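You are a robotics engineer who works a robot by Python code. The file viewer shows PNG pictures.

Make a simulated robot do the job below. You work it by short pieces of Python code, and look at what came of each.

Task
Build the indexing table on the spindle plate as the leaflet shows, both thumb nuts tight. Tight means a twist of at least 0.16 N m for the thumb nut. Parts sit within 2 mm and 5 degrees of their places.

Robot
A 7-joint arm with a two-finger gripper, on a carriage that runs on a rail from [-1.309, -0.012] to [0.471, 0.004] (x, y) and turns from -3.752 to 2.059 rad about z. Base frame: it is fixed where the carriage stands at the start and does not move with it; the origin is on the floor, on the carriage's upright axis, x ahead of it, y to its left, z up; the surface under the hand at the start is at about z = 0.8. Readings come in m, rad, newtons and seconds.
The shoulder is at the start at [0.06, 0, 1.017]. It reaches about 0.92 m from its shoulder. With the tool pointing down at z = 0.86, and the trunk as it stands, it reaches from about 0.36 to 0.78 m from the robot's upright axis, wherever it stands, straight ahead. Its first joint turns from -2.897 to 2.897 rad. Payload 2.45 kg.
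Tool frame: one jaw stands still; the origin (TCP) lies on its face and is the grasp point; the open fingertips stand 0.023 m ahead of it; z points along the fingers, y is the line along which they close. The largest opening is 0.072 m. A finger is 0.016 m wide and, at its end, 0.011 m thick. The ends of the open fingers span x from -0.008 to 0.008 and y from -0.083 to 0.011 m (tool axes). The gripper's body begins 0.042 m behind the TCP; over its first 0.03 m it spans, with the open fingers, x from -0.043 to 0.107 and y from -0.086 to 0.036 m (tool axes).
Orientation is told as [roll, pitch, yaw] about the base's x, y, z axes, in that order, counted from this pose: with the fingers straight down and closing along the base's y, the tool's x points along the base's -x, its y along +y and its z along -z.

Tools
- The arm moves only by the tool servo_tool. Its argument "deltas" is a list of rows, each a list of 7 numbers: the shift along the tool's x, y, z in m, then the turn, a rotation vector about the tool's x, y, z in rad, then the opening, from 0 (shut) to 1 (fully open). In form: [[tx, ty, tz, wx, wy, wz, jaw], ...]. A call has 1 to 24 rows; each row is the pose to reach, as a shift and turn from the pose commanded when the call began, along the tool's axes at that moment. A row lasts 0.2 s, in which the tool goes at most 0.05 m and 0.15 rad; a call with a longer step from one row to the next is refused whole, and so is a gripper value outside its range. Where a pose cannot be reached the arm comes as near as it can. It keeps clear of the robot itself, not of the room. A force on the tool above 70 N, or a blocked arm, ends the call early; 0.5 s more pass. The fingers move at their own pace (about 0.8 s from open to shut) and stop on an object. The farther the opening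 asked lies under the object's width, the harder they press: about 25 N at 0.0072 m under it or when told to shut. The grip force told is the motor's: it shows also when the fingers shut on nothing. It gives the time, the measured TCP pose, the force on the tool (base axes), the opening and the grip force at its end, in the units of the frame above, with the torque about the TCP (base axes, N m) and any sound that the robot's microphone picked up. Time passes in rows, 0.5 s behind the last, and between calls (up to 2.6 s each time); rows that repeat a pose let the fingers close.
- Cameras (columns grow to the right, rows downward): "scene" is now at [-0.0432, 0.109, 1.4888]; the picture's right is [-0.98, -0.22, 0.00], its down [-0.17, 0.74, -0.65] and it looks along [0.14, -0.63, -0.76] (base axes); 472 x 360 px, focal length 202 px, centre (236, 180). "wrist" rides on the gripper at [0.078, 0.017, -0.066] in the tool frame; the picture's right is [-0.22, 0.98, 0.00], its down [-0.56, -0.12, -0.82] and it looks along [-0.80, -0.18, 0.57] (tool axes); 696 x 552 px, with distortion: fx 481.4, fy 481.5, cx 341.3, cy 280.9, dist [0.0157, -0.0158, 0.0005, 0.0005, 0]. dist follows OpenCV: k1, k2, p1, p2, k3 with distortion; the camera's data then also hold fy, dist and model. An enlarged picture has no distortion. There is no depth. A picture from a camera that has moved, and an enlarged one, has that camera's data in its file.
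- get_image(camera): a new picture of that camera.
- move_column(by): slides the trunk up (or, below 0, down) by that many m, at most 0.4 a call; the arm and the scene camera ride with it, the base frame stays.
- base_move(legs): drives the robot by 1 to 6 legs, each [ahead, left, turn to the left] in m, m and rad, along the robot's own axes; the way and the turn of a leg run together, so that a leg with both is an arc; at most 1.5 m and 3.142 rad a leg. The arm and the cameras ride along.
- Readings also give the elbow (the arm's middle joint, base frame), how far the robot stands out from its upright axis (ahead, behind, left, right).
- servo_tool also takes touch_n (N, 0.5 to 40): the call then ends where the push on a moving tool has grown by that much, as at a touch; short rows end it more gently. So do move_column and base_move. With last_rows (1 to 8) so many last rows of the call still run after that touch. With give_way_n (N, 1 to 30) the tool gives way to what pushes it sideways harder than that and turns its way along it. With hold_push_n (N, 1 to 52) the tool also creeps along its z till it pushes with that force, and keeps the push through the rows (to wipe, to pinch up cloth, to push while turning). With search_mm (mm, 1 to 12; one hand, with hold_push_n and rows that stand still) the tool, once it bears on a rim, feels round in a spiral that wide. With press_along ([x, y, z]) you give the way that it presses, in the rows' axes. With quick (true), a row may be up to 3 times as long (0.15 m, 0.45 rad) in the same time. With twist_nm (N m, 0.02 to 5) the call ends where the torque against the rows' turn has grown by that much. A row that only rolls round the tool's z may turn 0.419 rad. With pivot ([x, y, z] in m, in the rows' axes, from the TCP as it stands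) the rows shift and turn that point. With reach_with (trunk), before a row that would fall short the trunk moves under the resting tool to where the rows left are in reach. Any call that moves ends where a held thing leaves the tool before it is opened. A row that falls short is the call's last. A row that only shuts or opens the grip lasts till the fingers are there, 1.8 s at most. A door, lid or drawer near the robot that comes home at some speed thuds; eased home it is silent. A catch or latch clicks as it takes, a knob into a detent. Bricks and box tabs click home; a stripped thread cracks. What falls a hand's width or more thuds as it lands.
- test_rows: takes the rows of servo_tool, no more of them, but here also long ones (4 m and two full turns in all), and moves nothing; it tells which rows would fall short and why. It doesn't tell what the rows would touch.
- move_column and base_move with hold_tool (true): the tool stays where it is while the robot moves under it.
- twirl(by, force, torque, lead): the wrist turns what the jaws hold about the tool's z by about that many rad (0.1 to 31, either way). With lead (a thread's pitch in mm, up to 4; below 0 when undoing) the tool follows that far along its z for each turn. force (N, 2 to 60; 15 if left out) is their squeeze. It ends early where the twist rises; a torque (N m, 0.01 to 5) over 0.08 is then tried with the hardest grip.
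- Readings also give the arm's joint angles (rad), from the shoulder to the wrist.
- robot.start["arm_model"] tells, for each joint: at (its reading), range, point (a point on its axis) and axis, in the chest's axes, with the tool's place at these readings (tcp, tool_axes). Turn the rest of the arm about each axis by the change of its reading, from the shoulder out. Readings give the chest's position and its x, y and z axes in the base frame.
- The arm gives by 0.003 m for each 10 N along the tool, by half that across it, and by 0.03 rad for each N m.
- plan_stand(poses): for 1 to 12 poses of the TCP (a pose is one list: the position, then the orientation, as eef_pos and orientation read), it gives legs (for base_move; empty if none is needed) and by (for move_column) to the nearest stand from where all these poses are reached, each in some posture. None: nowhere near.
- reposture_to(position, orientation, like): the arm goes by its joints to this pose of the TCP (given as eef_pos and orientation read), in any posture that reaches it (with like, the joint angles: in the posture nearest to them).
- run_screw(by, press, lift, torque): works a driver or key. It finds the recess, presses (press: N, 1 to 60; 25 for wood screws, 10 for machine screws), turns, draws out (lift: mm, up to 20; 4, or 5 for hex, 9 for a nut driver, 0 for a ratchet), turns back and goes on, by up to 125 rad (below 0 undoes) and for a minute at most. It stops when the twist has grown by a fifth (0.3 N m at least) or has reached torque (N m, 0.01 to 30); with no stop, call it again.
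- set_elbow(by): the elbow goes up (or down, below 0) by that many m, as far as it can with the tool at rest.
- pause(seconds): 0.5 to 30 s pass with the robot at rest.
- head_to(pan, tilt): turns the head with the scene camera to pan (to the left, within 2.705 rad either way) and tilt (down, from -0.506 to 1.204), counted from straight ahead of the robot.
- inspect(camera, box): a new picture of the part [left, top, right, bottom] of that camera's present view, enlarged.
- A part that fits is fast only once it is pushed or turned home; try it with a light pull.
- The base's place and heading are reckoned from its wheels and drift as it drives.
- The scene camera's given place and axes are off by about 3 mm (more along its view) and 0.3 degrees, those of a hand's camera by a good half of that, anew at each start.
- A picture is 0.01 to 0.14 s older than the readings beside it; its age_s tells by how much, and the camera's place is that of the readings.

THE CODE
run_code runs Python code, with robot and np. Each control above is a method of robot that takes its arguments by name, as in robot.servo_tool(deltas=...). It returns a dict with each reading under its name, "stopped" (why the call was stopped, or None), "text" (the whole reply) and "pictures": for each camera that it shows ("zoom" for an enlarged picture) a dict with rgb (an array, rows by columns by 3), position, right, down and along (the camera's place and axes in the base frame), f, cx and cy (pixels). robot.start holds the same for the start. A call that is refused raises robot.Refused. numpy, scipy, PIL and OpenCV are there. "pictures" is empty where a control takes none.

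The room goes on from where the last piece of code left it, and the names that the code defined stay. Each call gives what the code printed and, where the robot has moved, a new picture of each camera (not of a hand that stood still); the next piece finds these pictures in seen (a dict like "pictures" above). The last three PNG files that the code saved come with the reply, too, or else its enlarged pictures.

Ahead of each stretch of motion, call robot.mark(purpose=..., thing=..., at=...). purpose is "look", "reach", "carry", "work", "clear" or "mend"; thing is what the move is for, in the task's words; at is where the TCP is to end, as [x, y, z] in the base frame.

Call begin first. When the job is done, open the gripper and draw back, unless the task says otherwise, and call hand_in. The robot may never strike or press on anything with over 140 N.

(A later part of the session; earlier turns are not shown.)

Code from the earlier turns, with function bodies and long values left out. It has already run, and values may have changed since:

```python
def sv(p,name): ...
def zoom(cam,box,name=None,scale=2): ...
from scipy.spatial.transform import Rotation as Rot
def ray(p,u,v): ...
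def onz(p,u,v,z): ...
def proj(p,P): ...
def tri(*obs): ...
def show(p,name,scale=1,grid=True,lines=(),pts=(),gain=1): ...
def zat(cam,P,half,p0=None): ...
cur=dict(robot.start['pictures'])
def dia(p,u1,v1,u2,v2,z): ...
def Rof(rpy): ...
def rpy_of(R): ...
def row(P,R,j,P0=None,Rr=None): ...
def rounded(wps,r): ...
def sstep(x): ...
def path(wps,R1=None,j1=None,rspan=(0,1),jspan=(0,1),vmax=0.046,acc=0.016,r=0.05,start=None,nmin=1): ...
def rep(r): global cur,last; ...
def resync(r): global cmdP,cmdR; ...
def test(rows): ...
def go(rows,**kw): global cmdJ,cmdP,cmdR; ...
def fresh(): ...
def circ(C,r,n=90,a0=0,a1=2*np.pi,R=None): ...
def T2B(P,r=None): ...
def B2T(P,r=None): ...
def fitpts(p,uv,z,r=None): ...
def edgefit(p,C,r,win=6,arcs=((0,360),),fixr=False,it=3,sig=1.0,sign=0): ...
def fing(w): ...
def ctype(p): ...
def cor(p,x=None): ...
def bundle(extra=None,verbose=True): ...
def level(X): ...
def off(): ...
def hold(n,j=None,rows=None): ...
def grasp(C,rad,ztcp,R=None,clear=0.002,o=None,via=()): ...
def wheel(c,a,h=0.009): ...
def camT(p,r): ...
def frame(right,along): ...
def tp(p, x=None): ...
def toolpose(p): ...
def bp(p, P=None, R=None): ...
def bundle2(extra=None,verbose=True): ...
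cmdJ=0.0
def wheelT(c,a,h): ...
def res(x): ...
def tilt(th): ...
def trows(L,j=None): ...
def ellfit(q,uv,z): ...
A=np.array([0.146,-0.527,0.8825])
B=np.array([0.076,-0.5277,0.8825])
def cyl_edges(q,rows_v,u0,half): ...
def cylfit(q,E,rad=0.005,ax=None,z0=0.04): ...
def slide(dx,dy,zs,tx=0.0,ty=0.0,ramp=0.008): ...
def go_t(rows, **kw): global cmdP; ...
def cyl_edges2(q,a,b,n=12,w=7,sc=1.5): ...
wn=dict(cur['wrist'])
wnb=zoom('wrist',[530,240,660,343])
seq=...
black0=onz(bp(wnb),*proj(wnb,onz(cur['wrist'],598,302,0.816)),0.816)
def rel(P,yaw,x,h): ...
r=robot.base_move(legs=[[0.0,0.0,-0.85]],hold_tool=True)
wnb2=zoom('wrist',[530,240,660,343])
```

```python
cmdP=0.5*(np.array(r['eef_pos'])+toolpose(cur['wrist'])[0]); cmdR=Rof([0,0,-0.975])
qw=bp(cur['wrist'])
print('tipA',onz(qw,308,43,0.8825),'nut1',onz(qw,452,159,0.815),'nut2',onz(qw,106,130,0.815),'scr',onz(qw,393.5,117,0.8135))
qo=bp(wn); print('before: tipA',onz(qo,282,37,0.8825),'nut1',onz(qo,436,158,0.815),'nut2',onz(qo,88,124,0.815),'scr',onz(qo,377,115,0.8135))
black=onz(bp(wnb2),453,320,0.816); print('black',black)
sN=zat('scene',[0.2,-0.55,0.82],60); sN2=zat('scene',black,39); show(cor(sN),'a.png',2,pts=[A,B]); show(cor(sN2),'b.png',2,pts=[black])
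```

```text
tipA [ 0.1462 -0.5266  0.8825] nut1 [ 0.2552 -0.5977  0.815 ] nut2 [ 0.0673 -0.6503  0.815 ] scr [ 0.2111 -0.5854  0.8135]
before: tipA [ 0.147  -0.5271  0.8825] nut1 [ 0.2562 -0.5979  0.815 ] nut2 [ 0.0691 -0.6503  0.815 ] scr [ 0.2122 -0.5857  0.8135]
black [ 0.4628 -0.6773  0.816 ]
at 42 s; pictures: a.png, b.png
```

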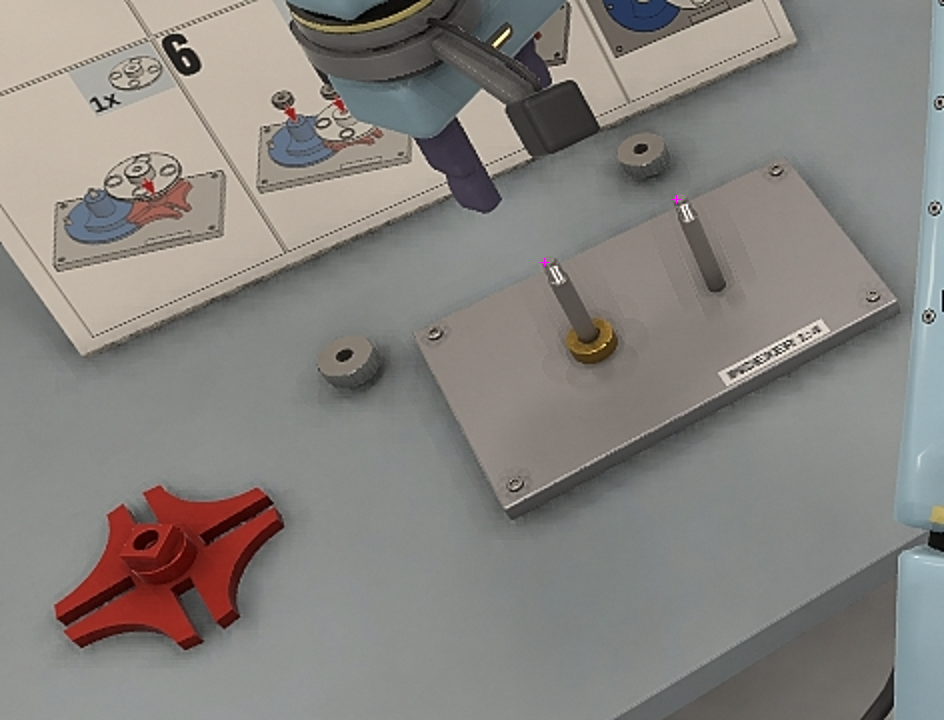

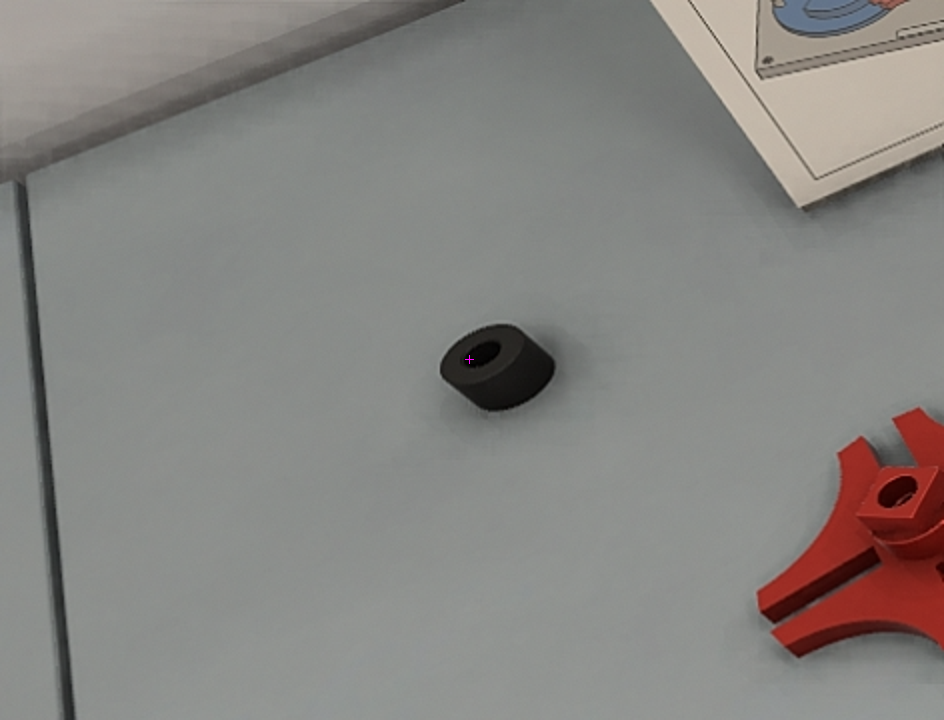

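```python
black=np.array([0.4618,-0.6775,0.817])
H=black+cmdR[:,1]*0.016; H[2]=0.858
rows=path([H+[-0.03,0.02,0.07],H],r=0.08,acc=0.013)
test(rows)
robot.mark(purpose='reach',thing='black spacer',at=[H[0]-0.003,H[1]-0.002,0.825])
r=go(rows); fresh(); print(toolpose(cur['wrist'])[0])
k1=zoom('wrist',[200,50,380,193]); show(k1,'a.png',1.5,gain=2.2)
```

```text
12 rows: every row is in reach
stopped: None | t 44.5 pos [0.4732, -0.6699, 0.8585] rpy [0.0, 0.001, -0.976] F [0.0, 0.0, 0.0] M [-0.02, 0.01, -0.02] w 0.0399 g 0.1
  q [-2.62, -1.372, -2.065, 0.775, -1.574, 1.662, -0.234] chest [0.1054, 0.0009, 1.0184] | cmd [ 0.475  -0.6685  0.858 ] [ 0.     0.    -0.975]
  > joints allow a turn about the tool's z of: [3.142, -2.618]
[ 0.4735 -0.6685  0.857 ]
at 44 s; pictures: scene, wrist, a.png
```

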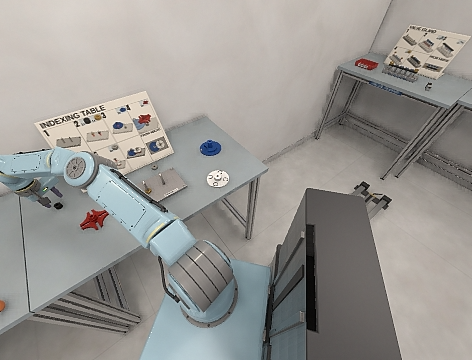

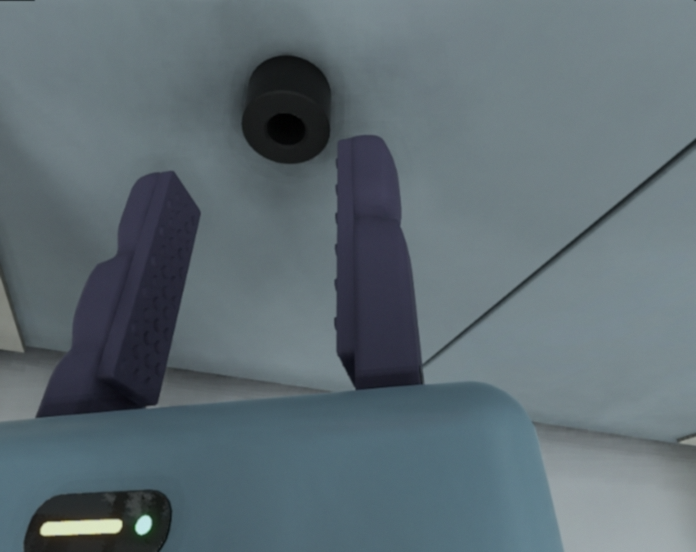

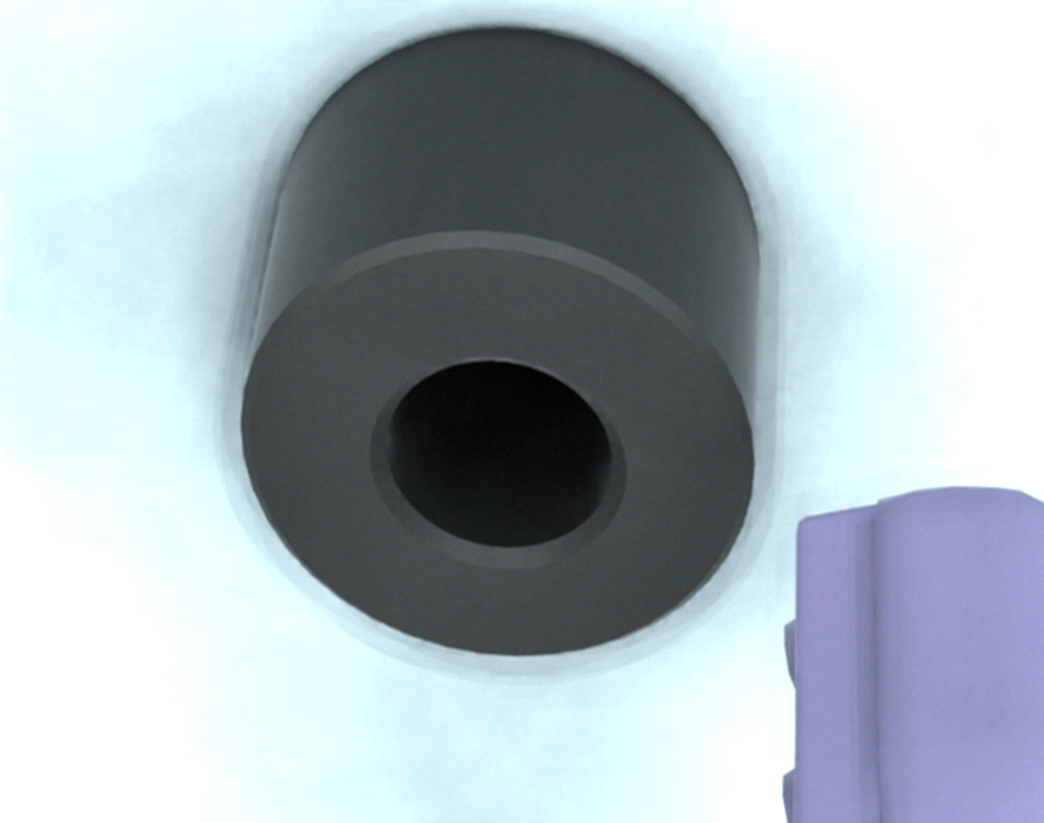

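```python
q=tp(k1)
holek=[(371,447),(485,359),(627,470),(512,569),(400,392),(590,398),(600,533),(410,525)]
botk=[(300,140),(380,60),(500,26),(620,58),(720,145),(757,230)]
for z in (0.039,0.040,0.041,0.042):
    C,rr,e=ellfit(q,holek,z); Co,ro,e=edgefit(q,C+[0,0,.0005],0.012,win=6,arcs=((80,280),)); print(z,C,rr,Co,ro)
for z in (0.056,0.057,0.058,0.059): print('bottom',z,ellfit(q,botk,z)[:2])
sb2=zat('scene',[-0.175,-0.51,0.81],39); show(sb2,'a.png',2)
sl2=zoom('scene',[100,90,178,150]); show(sl2,'b.png',2)
```

```text
0.039 [ 0.0015 -0.015   0.039 ] 0.005860971597982211 [ 0.0015 -0.015   0.0395] 0.011897566518769609
0.04 [ 0.0007 -0.0153  0.04  ] 0.005915676618262177 [ 0.0008 -0.0153  0.0405] 0.012007221745910747
0.041 [ 0.     -0.0156  0.041 ] 0.005970382284902142 [ 0.0001 -0.0156  0.0415] 0.012117550472560568
0.042 [-0.0007 -0.0159  0.042 ] 0.006025088583689066 [-0.0006 -0.0159  0.0425] 0.012228429876679596
bottom 0.056 (array([ 0.0011, -0.0152,  0.056 ]), np.float64(0.011929397664933866))
bottom 0.057 (array([ 0.0005, -0.0155,  0.057 ]), np.float64(0.012025627904215293))
bottom 0.058 (array([-0.0002, -0.0157,  0.058 ]), np.float64(0.012121868504009519))
bottom 0.059 (array([-0.0008, -0.016 ,  0.059 ]), np.float64(0.012218092789245684))
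at 44 s; pictures: a.png, b.png
```

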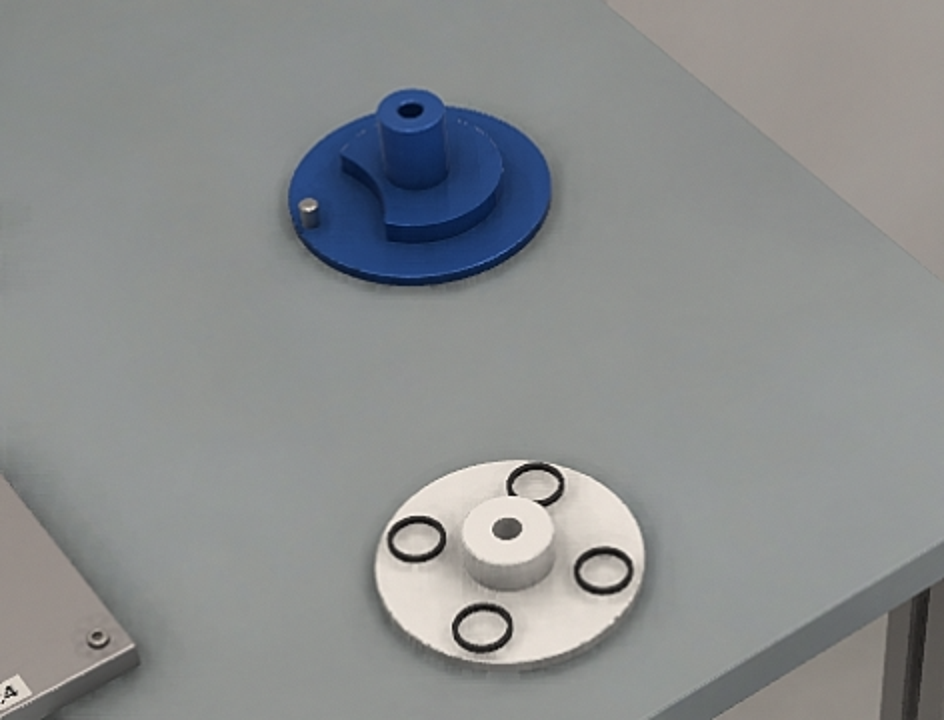

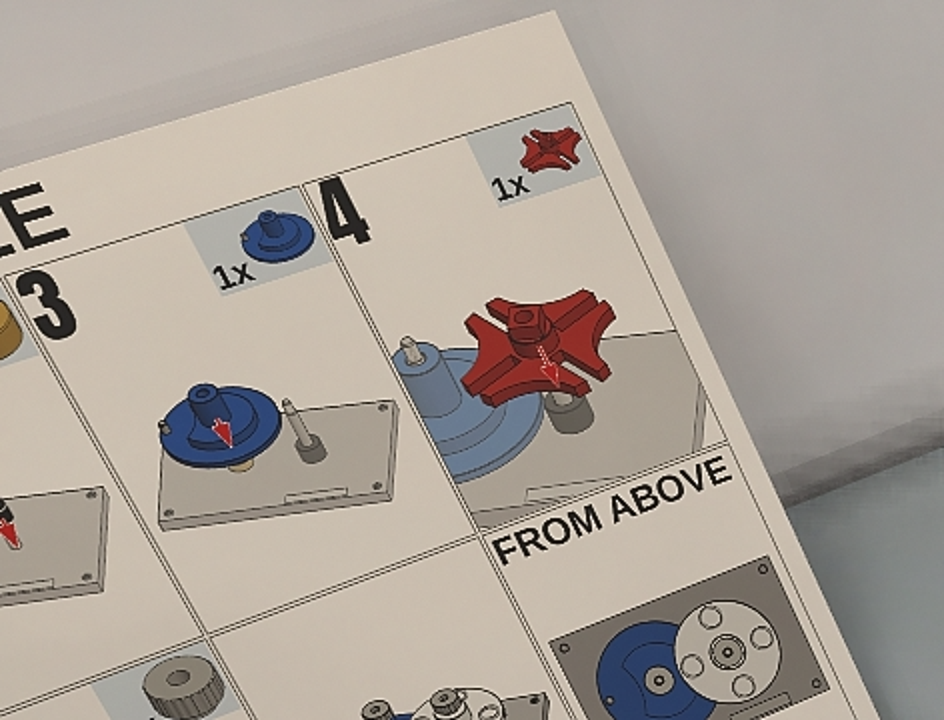

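```python
def pick(cx,cy,rad,dz,jg,clear=0.002,R=None):
    # (cx,cy): the part's axis in the present tool frame; dz: way down
    R=cmdR if R is None else R
    G=cmdP+cmdR@np.array([cx,cy,dz])+R[:,1]*(rad-0.0002); D=G+R[:,1]*clear
    top=D+[0,0,dz*0.62]
    rows=path([top,D],R1=R,rspan=(0,0.55),acc=0.008,r=0.008)
    jw=(2*rad+0.004)/0.072
    rows+=[(G+R[:,1]*0.0003,R,min(jw,cmdJ)),(G,R,jg),(G,R,jg)]
    return rows
rows=pick(0.0007,-0.0154,0.012,0.0312,0.262)
robot.mark(purpose='reach',thing='black spacer',at=rows[-1][0].tolist())
r=go(rows); fresh(); k2=zoom('wrist',[200,90,380,233+20]); show(k2,'a.png',1.5,gain=2.2)
A=np.array([0.1455,-0.5265,0.8825]); B=A+[-0.070,-0.0008,0]
if 0.021<r['gripper_width']<0.025 and not r['stopped']:
    inh=np.array([0,-0.0116,0.026])
    H=B+[0,0,0.017]-cmdR@inh-(np.array(r['eef_pos'])-cmdP)*0.5
    rows=path([cmdP+[-0.03,0.015,0.115],H+[0.05,-0.015,0.014],H],r=0.07,vmax=0.036,acc=0.009)
    robot.mark(purpose='carry',thing='black spacer',at=[H[0],H[1],0.843])
    r=go(rows); fresh(); print(toolpose(cur['wrist'])[0])
    k3=zoom('wrist',[205,0,385,143]); show(k3,'b.png',1.5,gain=1.3)
    k4=zoom('wrist',[200,110,400,268]); show(k4,'c.png',1.5,gain=2.2)
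```

```text
stopped: None | t 46.6 pos [0.47, -0.6709, 0.8259] rpy [0.0, 0.0, -0.976] F [-0.2, 0.1, 0.0] M [0.01, 0.01, -0.01] w 0.0227 g 15.2
  q [-2.616, -1.417, -2.066, 0.773, -1.581, 1.614, -0.213] chest [0.1054, 0.0009, 1.0184] | cmd [ 0.4717 -0.67    0.8268] [ 0.     0.    -0.975]
  > joints allow a turn about the tool's z of: [3.142, -2.793]
stopped: None | t 50.5 pos [0.0833, -0.5183, 0.926] rpy [0.0, 0.0, -0.976] F [0.3, 0.7, -0.1] M [-0.02, -0.03, 0.01] w 0.0227 g 14.9
  q [-1.51, -1.038, -1.833, 1.913, -1.517, 1.398, -0.168] chest [0.1053, 0.001, 1.0191] | cmd [ 0.0859 -0.5203  0.926 ] [ 0.     0.    -0.975]
  > joints allow a turn about the tool's z of: [3.142, -2.793]
[ 0.0856 -0.5204  0.925 ]
at 51 s; pictures: scene, wrist, a.png, b.png, c.png
```

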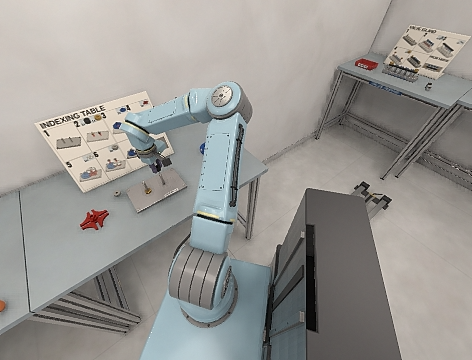

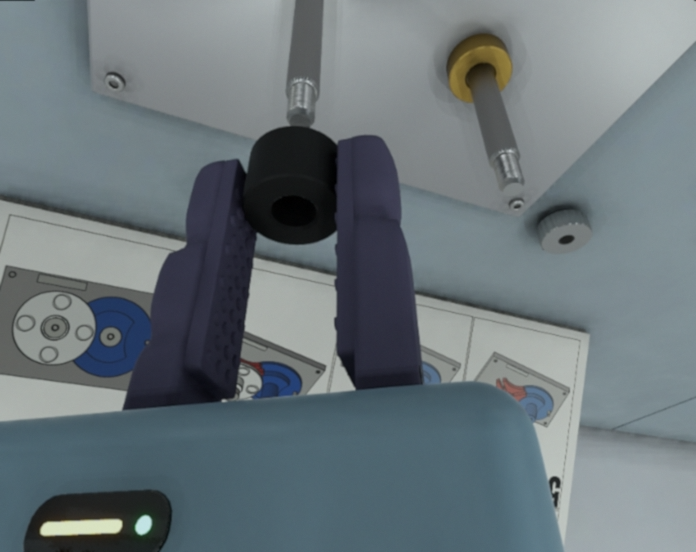

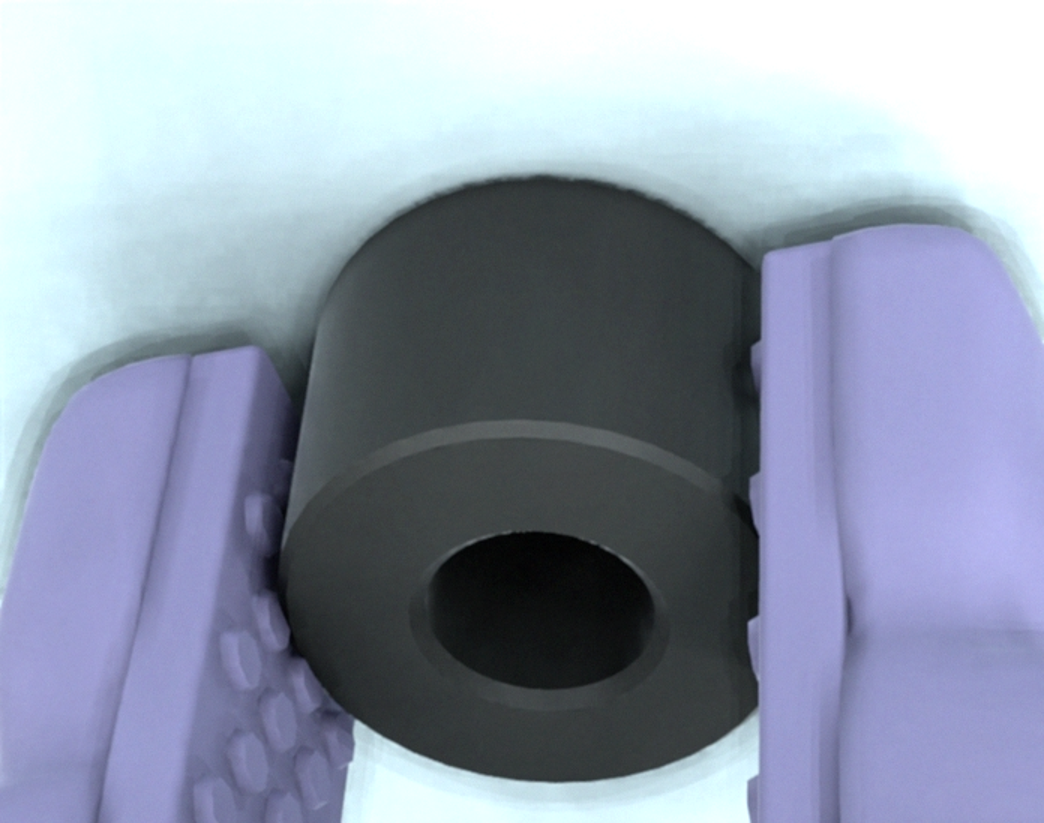

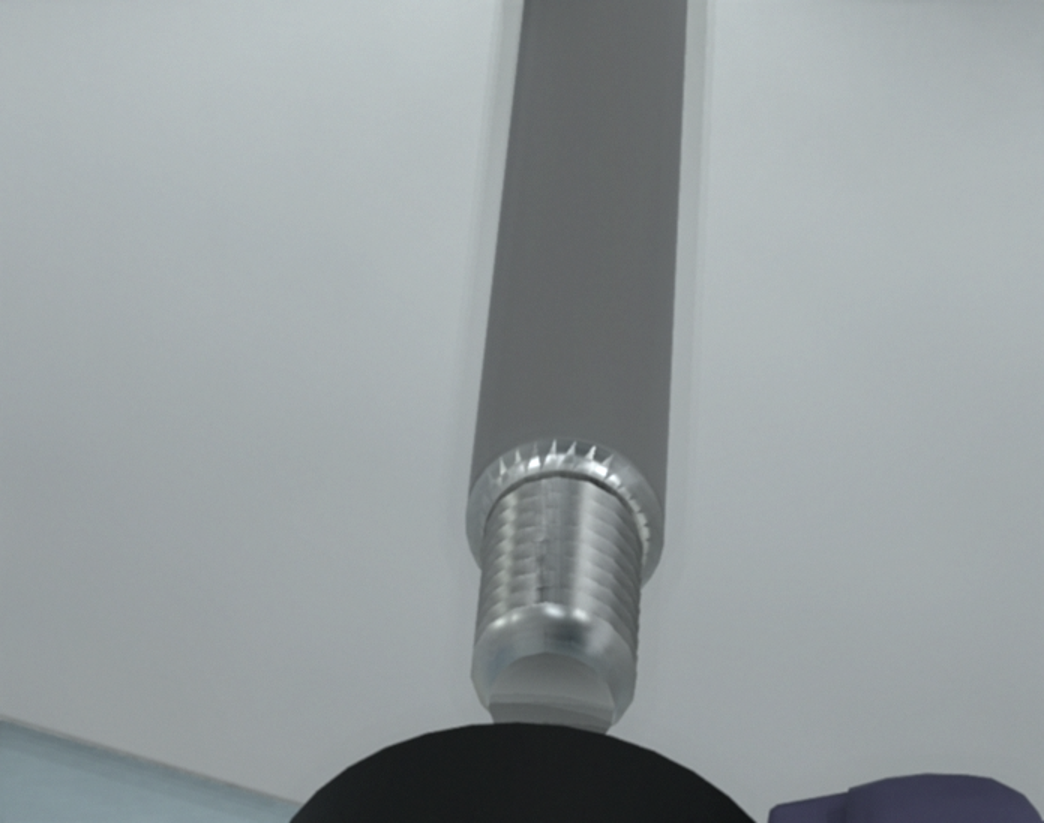

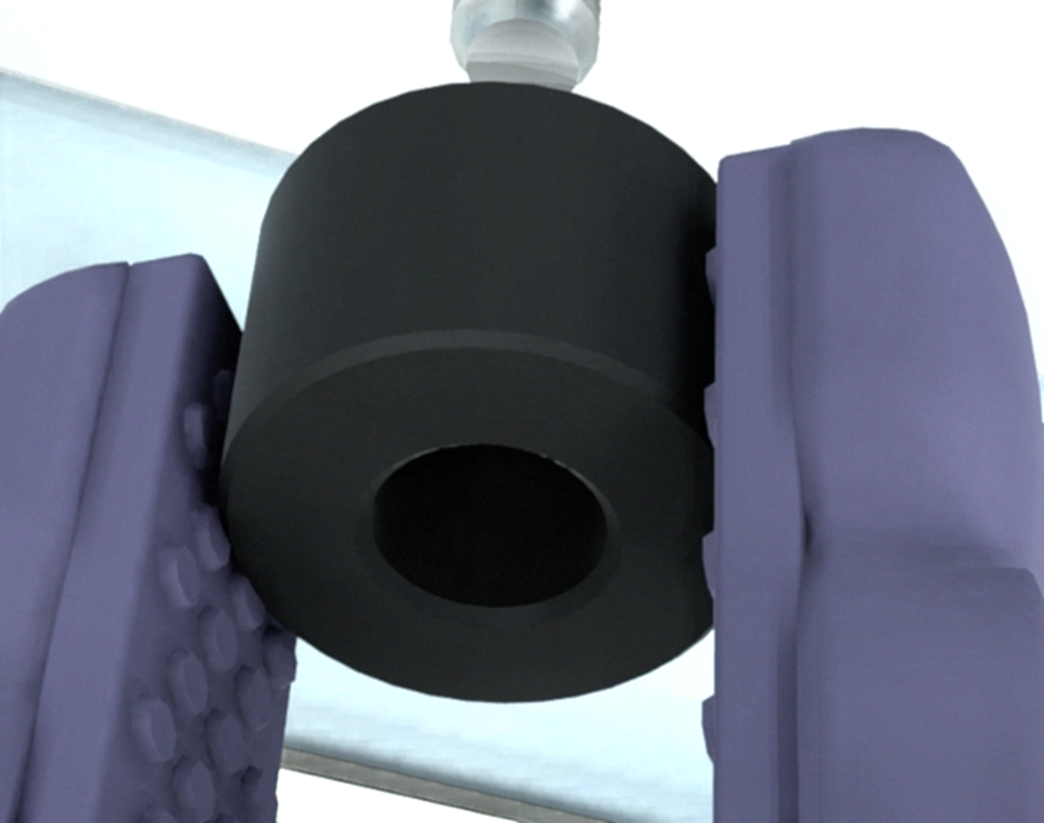

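```python
q=tp(k3); E=cyl_edges2(q,(20,522,686),(420,477,668),w=5)
print(cylfit(q,E,z0=0.056)); print(cylfit(q,E,z0=0.056,ax=np.array([0,0.001,1])))
for z in (0.041,0.042,0.043,0.044): print('tip',z,ellfit(q,[(489,700),(500,672),(545,653),(590,667),(613,700),(610,725)],z)[:2])
for z in (0.056,0.057,0.058): print('sh',z,ellfit(q,[(466,520),(478,478),(520,445),(562,438),(612,455),(650,492),(664,540),(655,572)],z)[:2])
q4=tp(k4)
bot=[(270,200),(340,122),(410,92),(490,81),(570,91),(640,122),(700,168)]
for z in (0.024,0.025,0.026,0.027): print('bot',z,ellfit(q4,bot,z)[:2])
for z in (0.008,0.009,0.010): print('top',z,edgefit(q4,[0,-0.0114,z],0.012,win=8,arcs=((130,230),(-60,60)))[:2],ellfit(q4,[(373,515),(410,462),(480,444),(560,468),(607,530),(570,590),(495,606),(410,577)],z+.0008)[:2])
k5=zoom('wrist',[410,20,650,230]); show(k5,'a.png',1.5)
k6=zoom('wrist',[60,30,180,125]); show(k6,'b.png',1)
kl=zoom('wrist',[0,250,180,393]); show(kl,'c.png',1.5)
```

```text
(array([ 0.0002, -0.0117, -0.0004, -0.0014]), np.float64(0.003265995319656518))
(array([ 0.0002, -0.0118,  0.    ,  0.    ]), np.float64(0.02329339509559378))
tip 0.041 (array([ 0.0018, -0.0111,  0.041 ]), np.float64(0.0028934012589063316))
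tip 0.042 (array([ 0.0011, -0.0114,  0.042 ]), np.float64(0.0029198788807244416))
tip 0.043 (array([ 0.0004, -0.0116,  0.043 ]), np.float64(0.0029463571515477073))
tip 0.044 (array([-0.0003, -0.0119,  0.044 ]), np.float64(0.002972835404451522))
sh 0.056 (array([ 0.001 , -0.0114,  0.056 ]), np.float64(0.004960662157787941))
sh 0.057 (array([ 0.0004, -0.0117,  0.057 ]), np.float64(0.005000630697771449))
sh 0.058 (array([-0.0002, -0.0119,  0.058 ]), np.float64(0.005040598235350128))
bot 0.024 (array([ 0.0021, -0.0109,  0.024 ]), np.float64(0.011633446811691175))
bot 0.025 (array([ 0.0012, -0.0112,  0.025 ]), np.float64(0.011759599860457385))
bot 0.026 (array([ 0.0004, -0.0115,  0.026 ]), np.float64(0.011885748541300612))
bot 0.027 (array([-0.0004, -0.0118,  0.027 ]), np.float64(0.012011901610538549))
top 0.008 (array([ 0.    , -0.0115,  0.008 ]), np.float64(0.012446350621746814)) (array([ 0.0016, -0.0109,  0.0088]), np.float64(0.005154520009788636))
top 0.009 (array([ 0.0006, -0.0113,  0.009 ]), np.float64(0.011482838383924523)) (array([ 0.0006, -0.0113,  0.0098]), np.float64(0.0052215556295373226))
top 0.01 (array([ 0.0001, -0.0116,  0.01  ]), np.float64(0.012079940748352258)) (array([-0.0004, -0.0117,  0.0108]), np.float64(0.0052885937363867505))
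at 51 s; pictures: a.png, b.png, c.png
```

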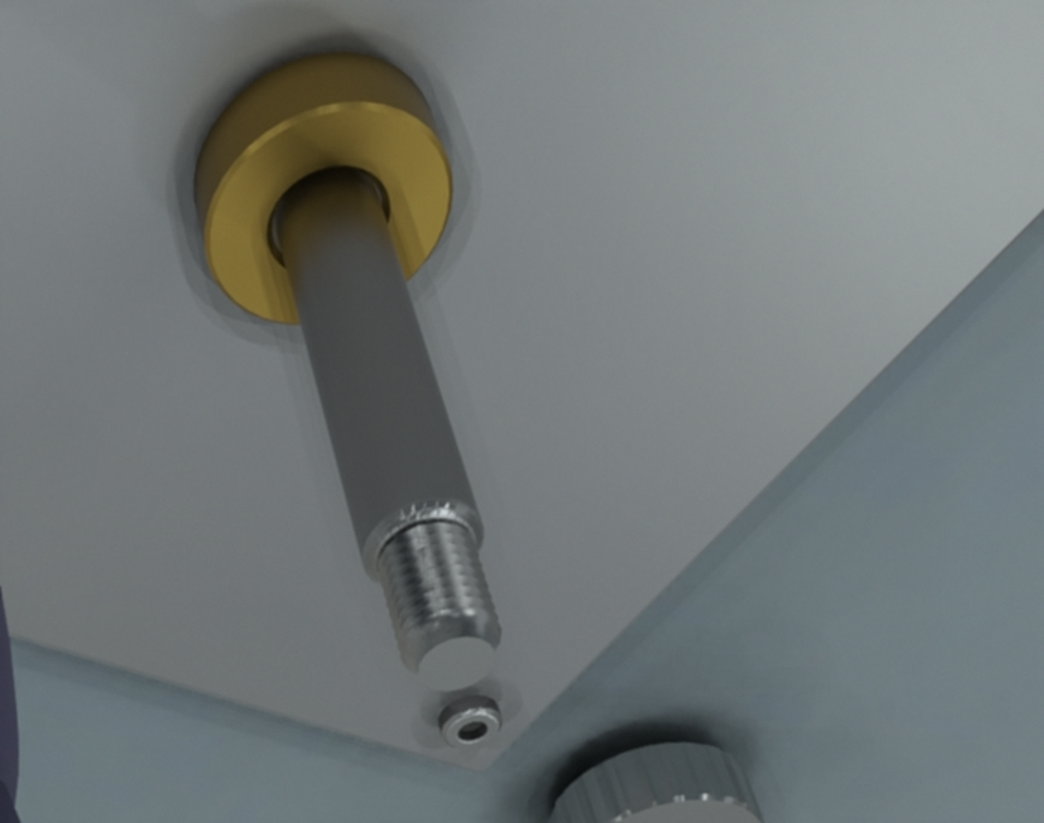

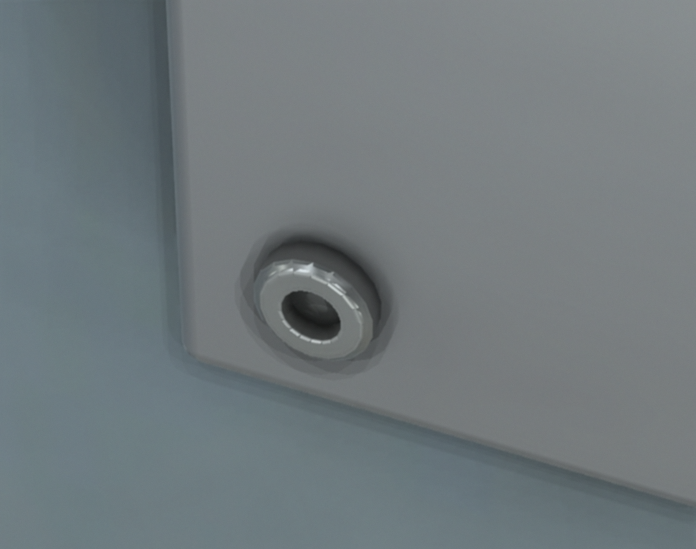

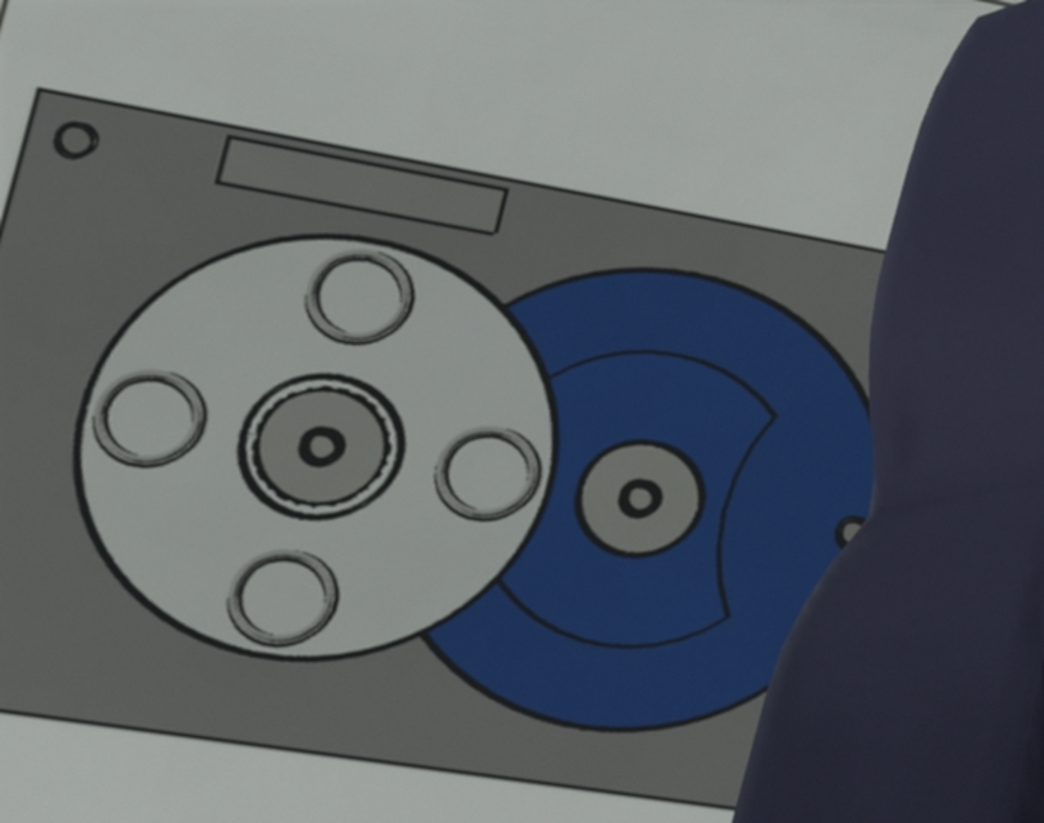

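```python
Bcmd=cmdP+cmdR@np.array([0.0003,-0.0117,0.043]); print('B in commanded coordinates',Bcmd)
zs=[0.004,0.009,0.014,0.019,0.024,0.0275,0.030,0.0325,0.036]+list(np.arange(0.041,0.082,0.005))+[0.0825]
rows=slide(0.0002,-0.0001,zs)
robot.mark(purpose='carry',thing='black spacer',at=rows[-1][0].tolist())
r=go_t(rows,touch_n=9); fresh(); print(toolpose(cur['wrist'])[0],cmdP)
```

```text
B in commanded coordinates [ 0.0761 -0.5266  0.883 ]
stopped: None | t 54.7 pos [0.0851, -0.5204, 0.844] rpy [0.0, 0.001, -0.976] F [-0.6, -0.1, 0.2] M [0.01, -0.02, -0.02] w 0.0227 g 14.9
  q [-1.553, -1.168, -1.946, 1.943, -1.656, 1.293, -0.038] chest [0.1055, 0.0009, 1.0184] | cmd [ 0.0857 -0.5202  0.8435] [ 0.     0.    -0.975]
  > joints allow a turn about the tool's z of: [3.142, -2.967]
[ 0.085  -0.5211  0.8432] [ 0.0857 -0.5202  0.8435]
at 55 s; pictures: scene, wrist
```

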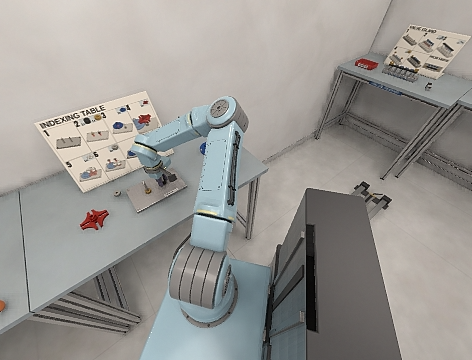

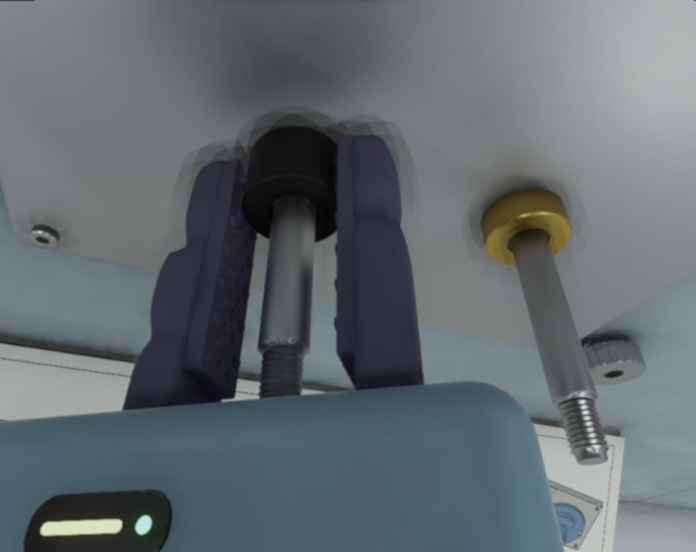

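```python
qs=cor(sb2)
bd=[(288,195),(310,145),(370,113),(480,112),(535,145),(552,190),(530,238),(430,278),(330,255)]
c2=fitpts(qs,np.array(bd)/2,0.806); print(c2, onz(qs,410/2,109/2,0.848))
p2=onz(qs,310/2,220/2,0.806); print(np.degrees(np.arctan2(*(p2-c2[0])[1::-1])))
print(onz(qs,97/2,637/2,0.8135))
blue=np.array([-0.2175,-0.6145,0.848])
H=blue+cmdR[:,1]*0.020; H[2]=0.888
rows=trows([(0,0.001,0,0.45),(0,0.002,0,0.58)])
robot.mark(purpose='clear',thing='black spacer',at=(rows[-1][0]+[0,0,0.07]).tolist())
rows+=path([rows[-1][0]+[0,0,0.105],H+[0.04,0.012,0.05],H],start=rows[-1],j1=0.68,jspan=(0.4,0.8),acc=0.013,r=(0.035,0.06))
print(np.array([x[0] for x in rows])[:8]); test(rows)
r=go(rows); fresh(); print(toolpose(cur['wrist'])[0])
b1=zoom('wrist',[60,0,520,365]); show(b1,'a.png',1.5)
```

```text
(array([-0.2176, -0.6129,  0.806 ]), np.float64(0.05622825267367642), np.float64(0.0005291404840128064)) [-0.2181 -0.614   0.848 ]
-13.072894339252661
[ 0.0092 -0.4682  0.8135]
[[ 0.0866 -0.5197  0.8435]
 [ 0.0874 -0.5191  0.8435]
 [ 0.0874 -0.5191  0.8517]
 [ 0.0874 -0.5191  0.8717]
 [ 0.0874 -0.5191  0.9035]
 [ 0.0763 -0.5223  0.9417]
 [ 0.0373 -0.5337  0.9463]
 [-0.0027 -0.5453  0.9447]]
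15 rows: every row is in reach
stopped: None | t 58.2 pos [-0.2019, -0.6024, 0.8871] rpy [0.002, -0.001, -0.977] F [0.0, 0.7, -0.4] M [0.01, -0.05, 0.01] w 0.0489 g 0.1
  q [-1.442, -1.236, -2.061, 1.131, -1.496, 1.552, -1.072] chest [0.1045, 0.0004, 1.0191] | cmd [-0.2009 -0.6033  0.888 ] [ 0.     0.    -0.975]
  > joints allow a turn about the tool's z of: [4.014, -1.92]
[-0.2014 -0.6037  0.8869]
at 58 s; pictures: scene, wrist, a.png
```

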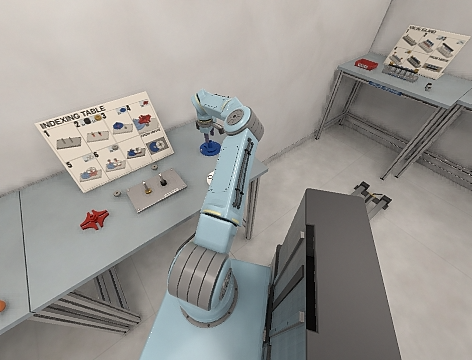

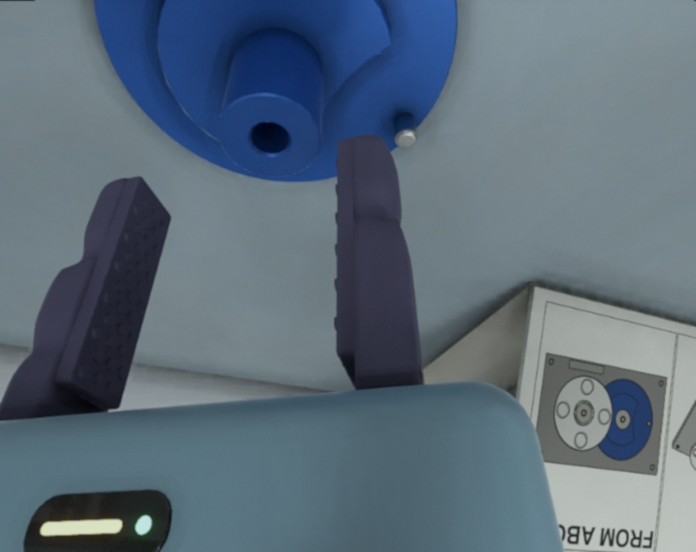

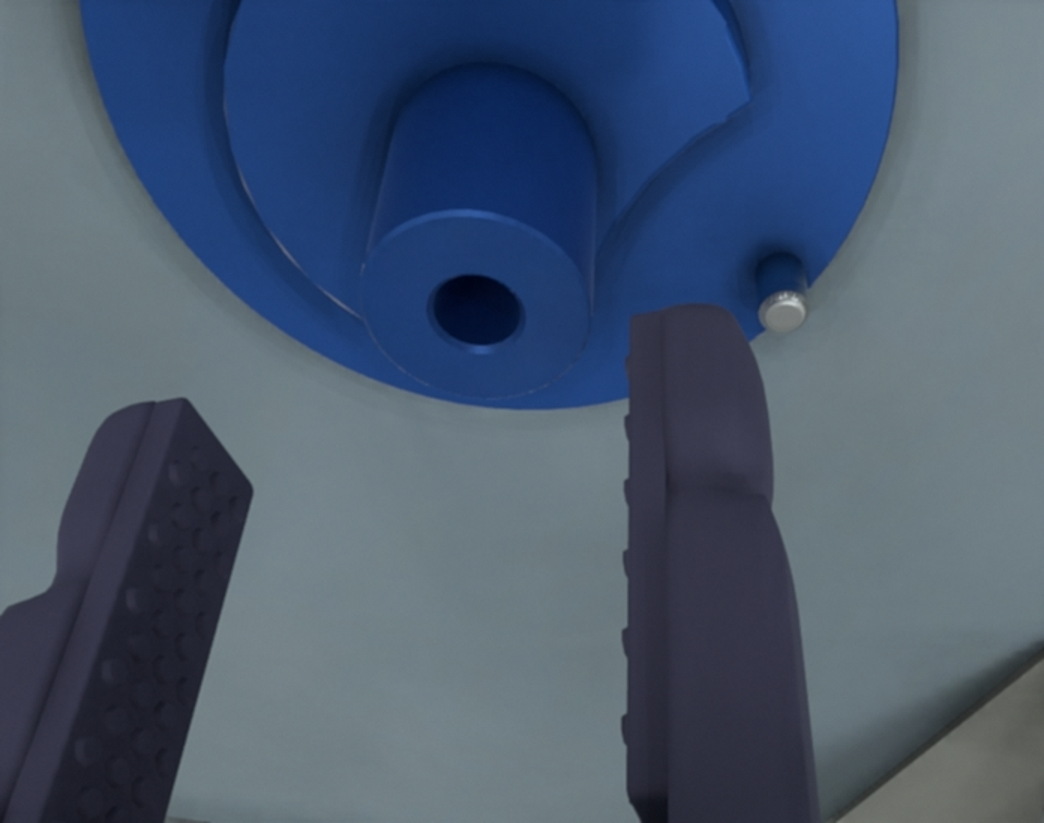

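```python
q=tp(b1); b2=zoom('wrist',[185,60,355,195]); q2=tp(b2)
for z in (0.038,0.039,0.040,0.041):
    C,rr,e=ellfit(q,[(427,305),(470,273),(525,316),(482,354),(440,284),(508,286),(512,343),(443,338)],z)
    Co,ro,e=ellfit(q,[(361,290),(385,238),(465,209),(545,232),(593,315),(570,368),(490,398),(400,368)],z+.0005); print(z,C,rr,Co,ro)
disc=[(82,10),(100,110),(160,215),(250,305),(380,382),(520,408),(610,401),(835,255),(880,160),(898,50)]
for z in (0.080,0.081,0.082,0.083): 
    C,rr,e=ellfit(q,disc,z); print('disc',z,*edgefit(q,C,rr,win=3,arcs=((150,280),(60,120))))
for z in (0.070,0.072,0.074): print('lock',z,ellfit(q,[(238,10),(223,90),(238,170),(285,255),(355,317),(718,10),(748,90)],z)[:2],'pin',onz(q,783/1.5,314/1.5,z),'hubfoot',ellfit(q,[(392,125),(430,78),(485,62),(550,85),(595,150)],z)[:2])
show(b2,'a.png',1.5,gain=1.5)
sA=zat('scene',[0.11,-0.53,0.82],39); show(sA,'b.png',2)
```

```text
0.038 [ 0.0005 -0.0198  0.038 ] 0.005833889371163033 [ 0.0005 -0.0197  0.0385] 0.013821961963789263
0.039 [-0.0002 -0.0202  0.039 ] 0.005888673787841315 [-0.0002 -0.02    0.0395] 0.013951230182060275
0.04 [-0.0009 -0.0206  0.04  ] 0.0059434575370130105 [-0.0009 -0.0204  0.0405] 0.014080498026698869
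0.041 [-0.0017 -0.0209  0.041 ] 0.005998240665424276 [-0.0017 -0.0207  0.0415] 0.014209765031104786
disc 0.08 [ 0.0009 -0.0199  0.08  ] 0.055506766863095504 1.4063129728951462e-05
disc 0.081 [ 0.0004 -0.0202  0.081 ] 0.05587926805299272 1.4453046560967964e-05
disc 0.082 [-0.0001 -0.0204  0.082 ] 0.056254013143898066 1.451052552372406e-05
disc 0.083 [-0.0007 -0.0207  0.083 ] 0.056628831689853665 1.2591122760974294e-05
lock 0.07 (array([ 0.0002, -0.0202,  0.07  ]), np.float64(0.03558474088442519)) pin [-0.0335  0.0155  0.07  ] hubfoot (array([ 0.    , -0.0204,  0.07  ]), np.float64(0.014170381382058303))
lock 0.072 (array([-0.001 , -0.0208,  0.072 ]), np.float64(0.03609928248017781)) pin [-0.0351  0.0155  0.072 ] hubfoot (array([-0.0011, -0.021 ,  0.072 ]), np.float64(0.014375556429800273))
lock 0.074 (array([-0.0021, -0.0213,  0.074 ]), np.float64(0.03661381719795328)) pin [-0.0367  0.0155  0.074 ] hubfoot (array([-0.0022, -0.0215,  0.074 ]), np.float64(0.014580736104792012))
at 58 s; pictures: a.png, b.png
```

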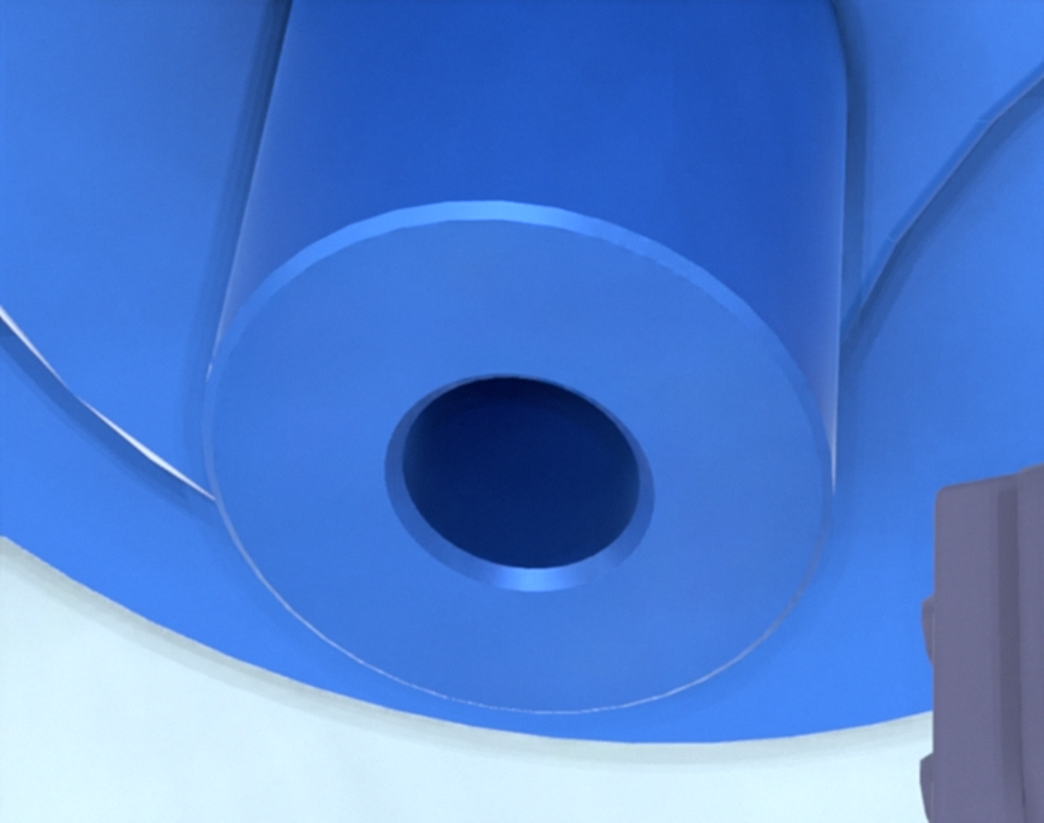

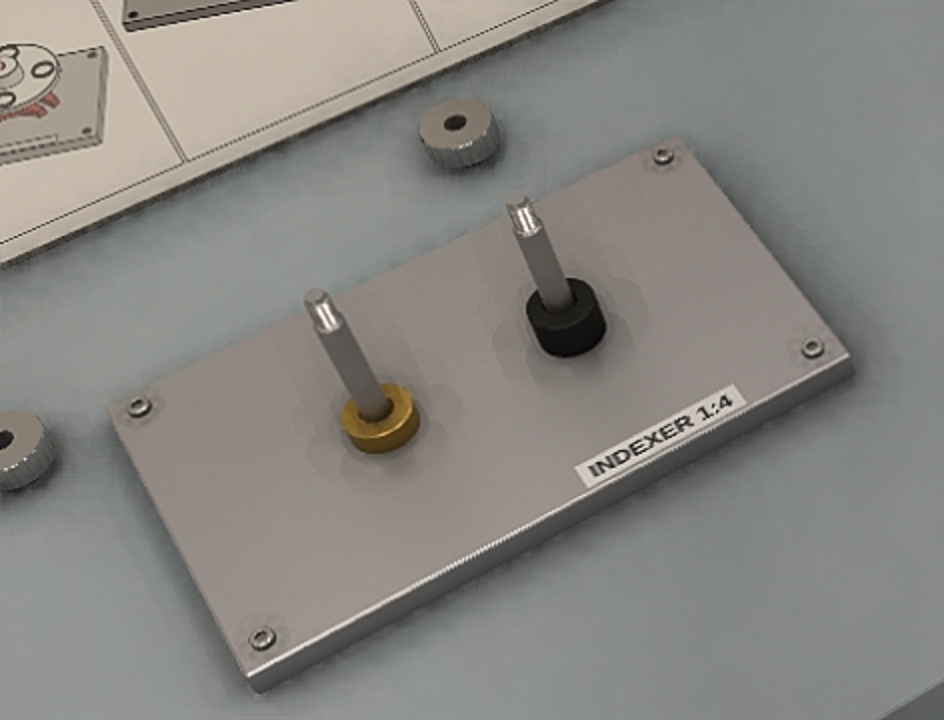

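```python
Rk=Rof([0,0,-0.975]); Pk=np.array([0.0859,-0.5203,0.926])
tA=onz(tp(k5),457/1.5,663/1.5,0.043); print(tA, tA-[0.0003,-0.0117,0.043], np.linalg.norm(tA-[0.0003,-0.0117,0.043]))
Acmd=Pk+Rk@tA; print('A',Acmd,np.degrees(np.arctan2(*(Acmd-Bcmd)[1::-1])))
s_bl=Pk+Rk@onz(tp(k5),472/1.5,730/1.5,0.112); s_br=Pk+Rk@onz(tp(k6),311,317,0.112); print(s_bl,s_br,np.linalg.norm(s_bl-s_br),np.degrees(np.arctan2(*(s_bl-s_br)[1::-1])))
rows=pick(-0.0003,-0.0203,0.014,0.042,0.0,clear=0.0025)
robot.mark(purpose='reach',thing='blue driver',at=rows[-1][0].tolist())
r=go(rows); fresh(); b3=zoom('wrist',[60,0,560,397]); show(b3,'a.png',1.5,gain=1.3); b4=zoom('wrist',[200,170,380,313]); show(b4,'b.png',1.5,gain=1.5)
```

```text
[-0.0382  0.0469  0.043 ] [-0.0385  0.0586  0.    ] 0.07012454677161459
A [ 0.1462 -0.5256  0.883 ] 0.8631528728434051
[ 0.2118 -0.5852  0.814 ] [ 0.0113 -0.5877  0.814 ] 0.20050328383981822 0.7310962186407702
stopped: None | t 60.2 pos [-0.2069, -0.6074, 0.8455] rpy [0.004, -0.004, -0.974] F [0.3, 0.2, 0.1] M [0.01, -0.01, -0.03] w 0.0275 g 24.7
  q [-1.457, -1.306, -2.082, 1.098, -1.515, 1.501, -1.059] chest [0.1046, 0.0005, 1.0191] | cmd [-0.2062 -0.6072  0.846 ] [ 0.     0.    -0.975]
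  > joints allow a turn about the tool's z of: [4.014, -1.92]
at 60 s; pictures: scene, wrist, a.png, b.png
```

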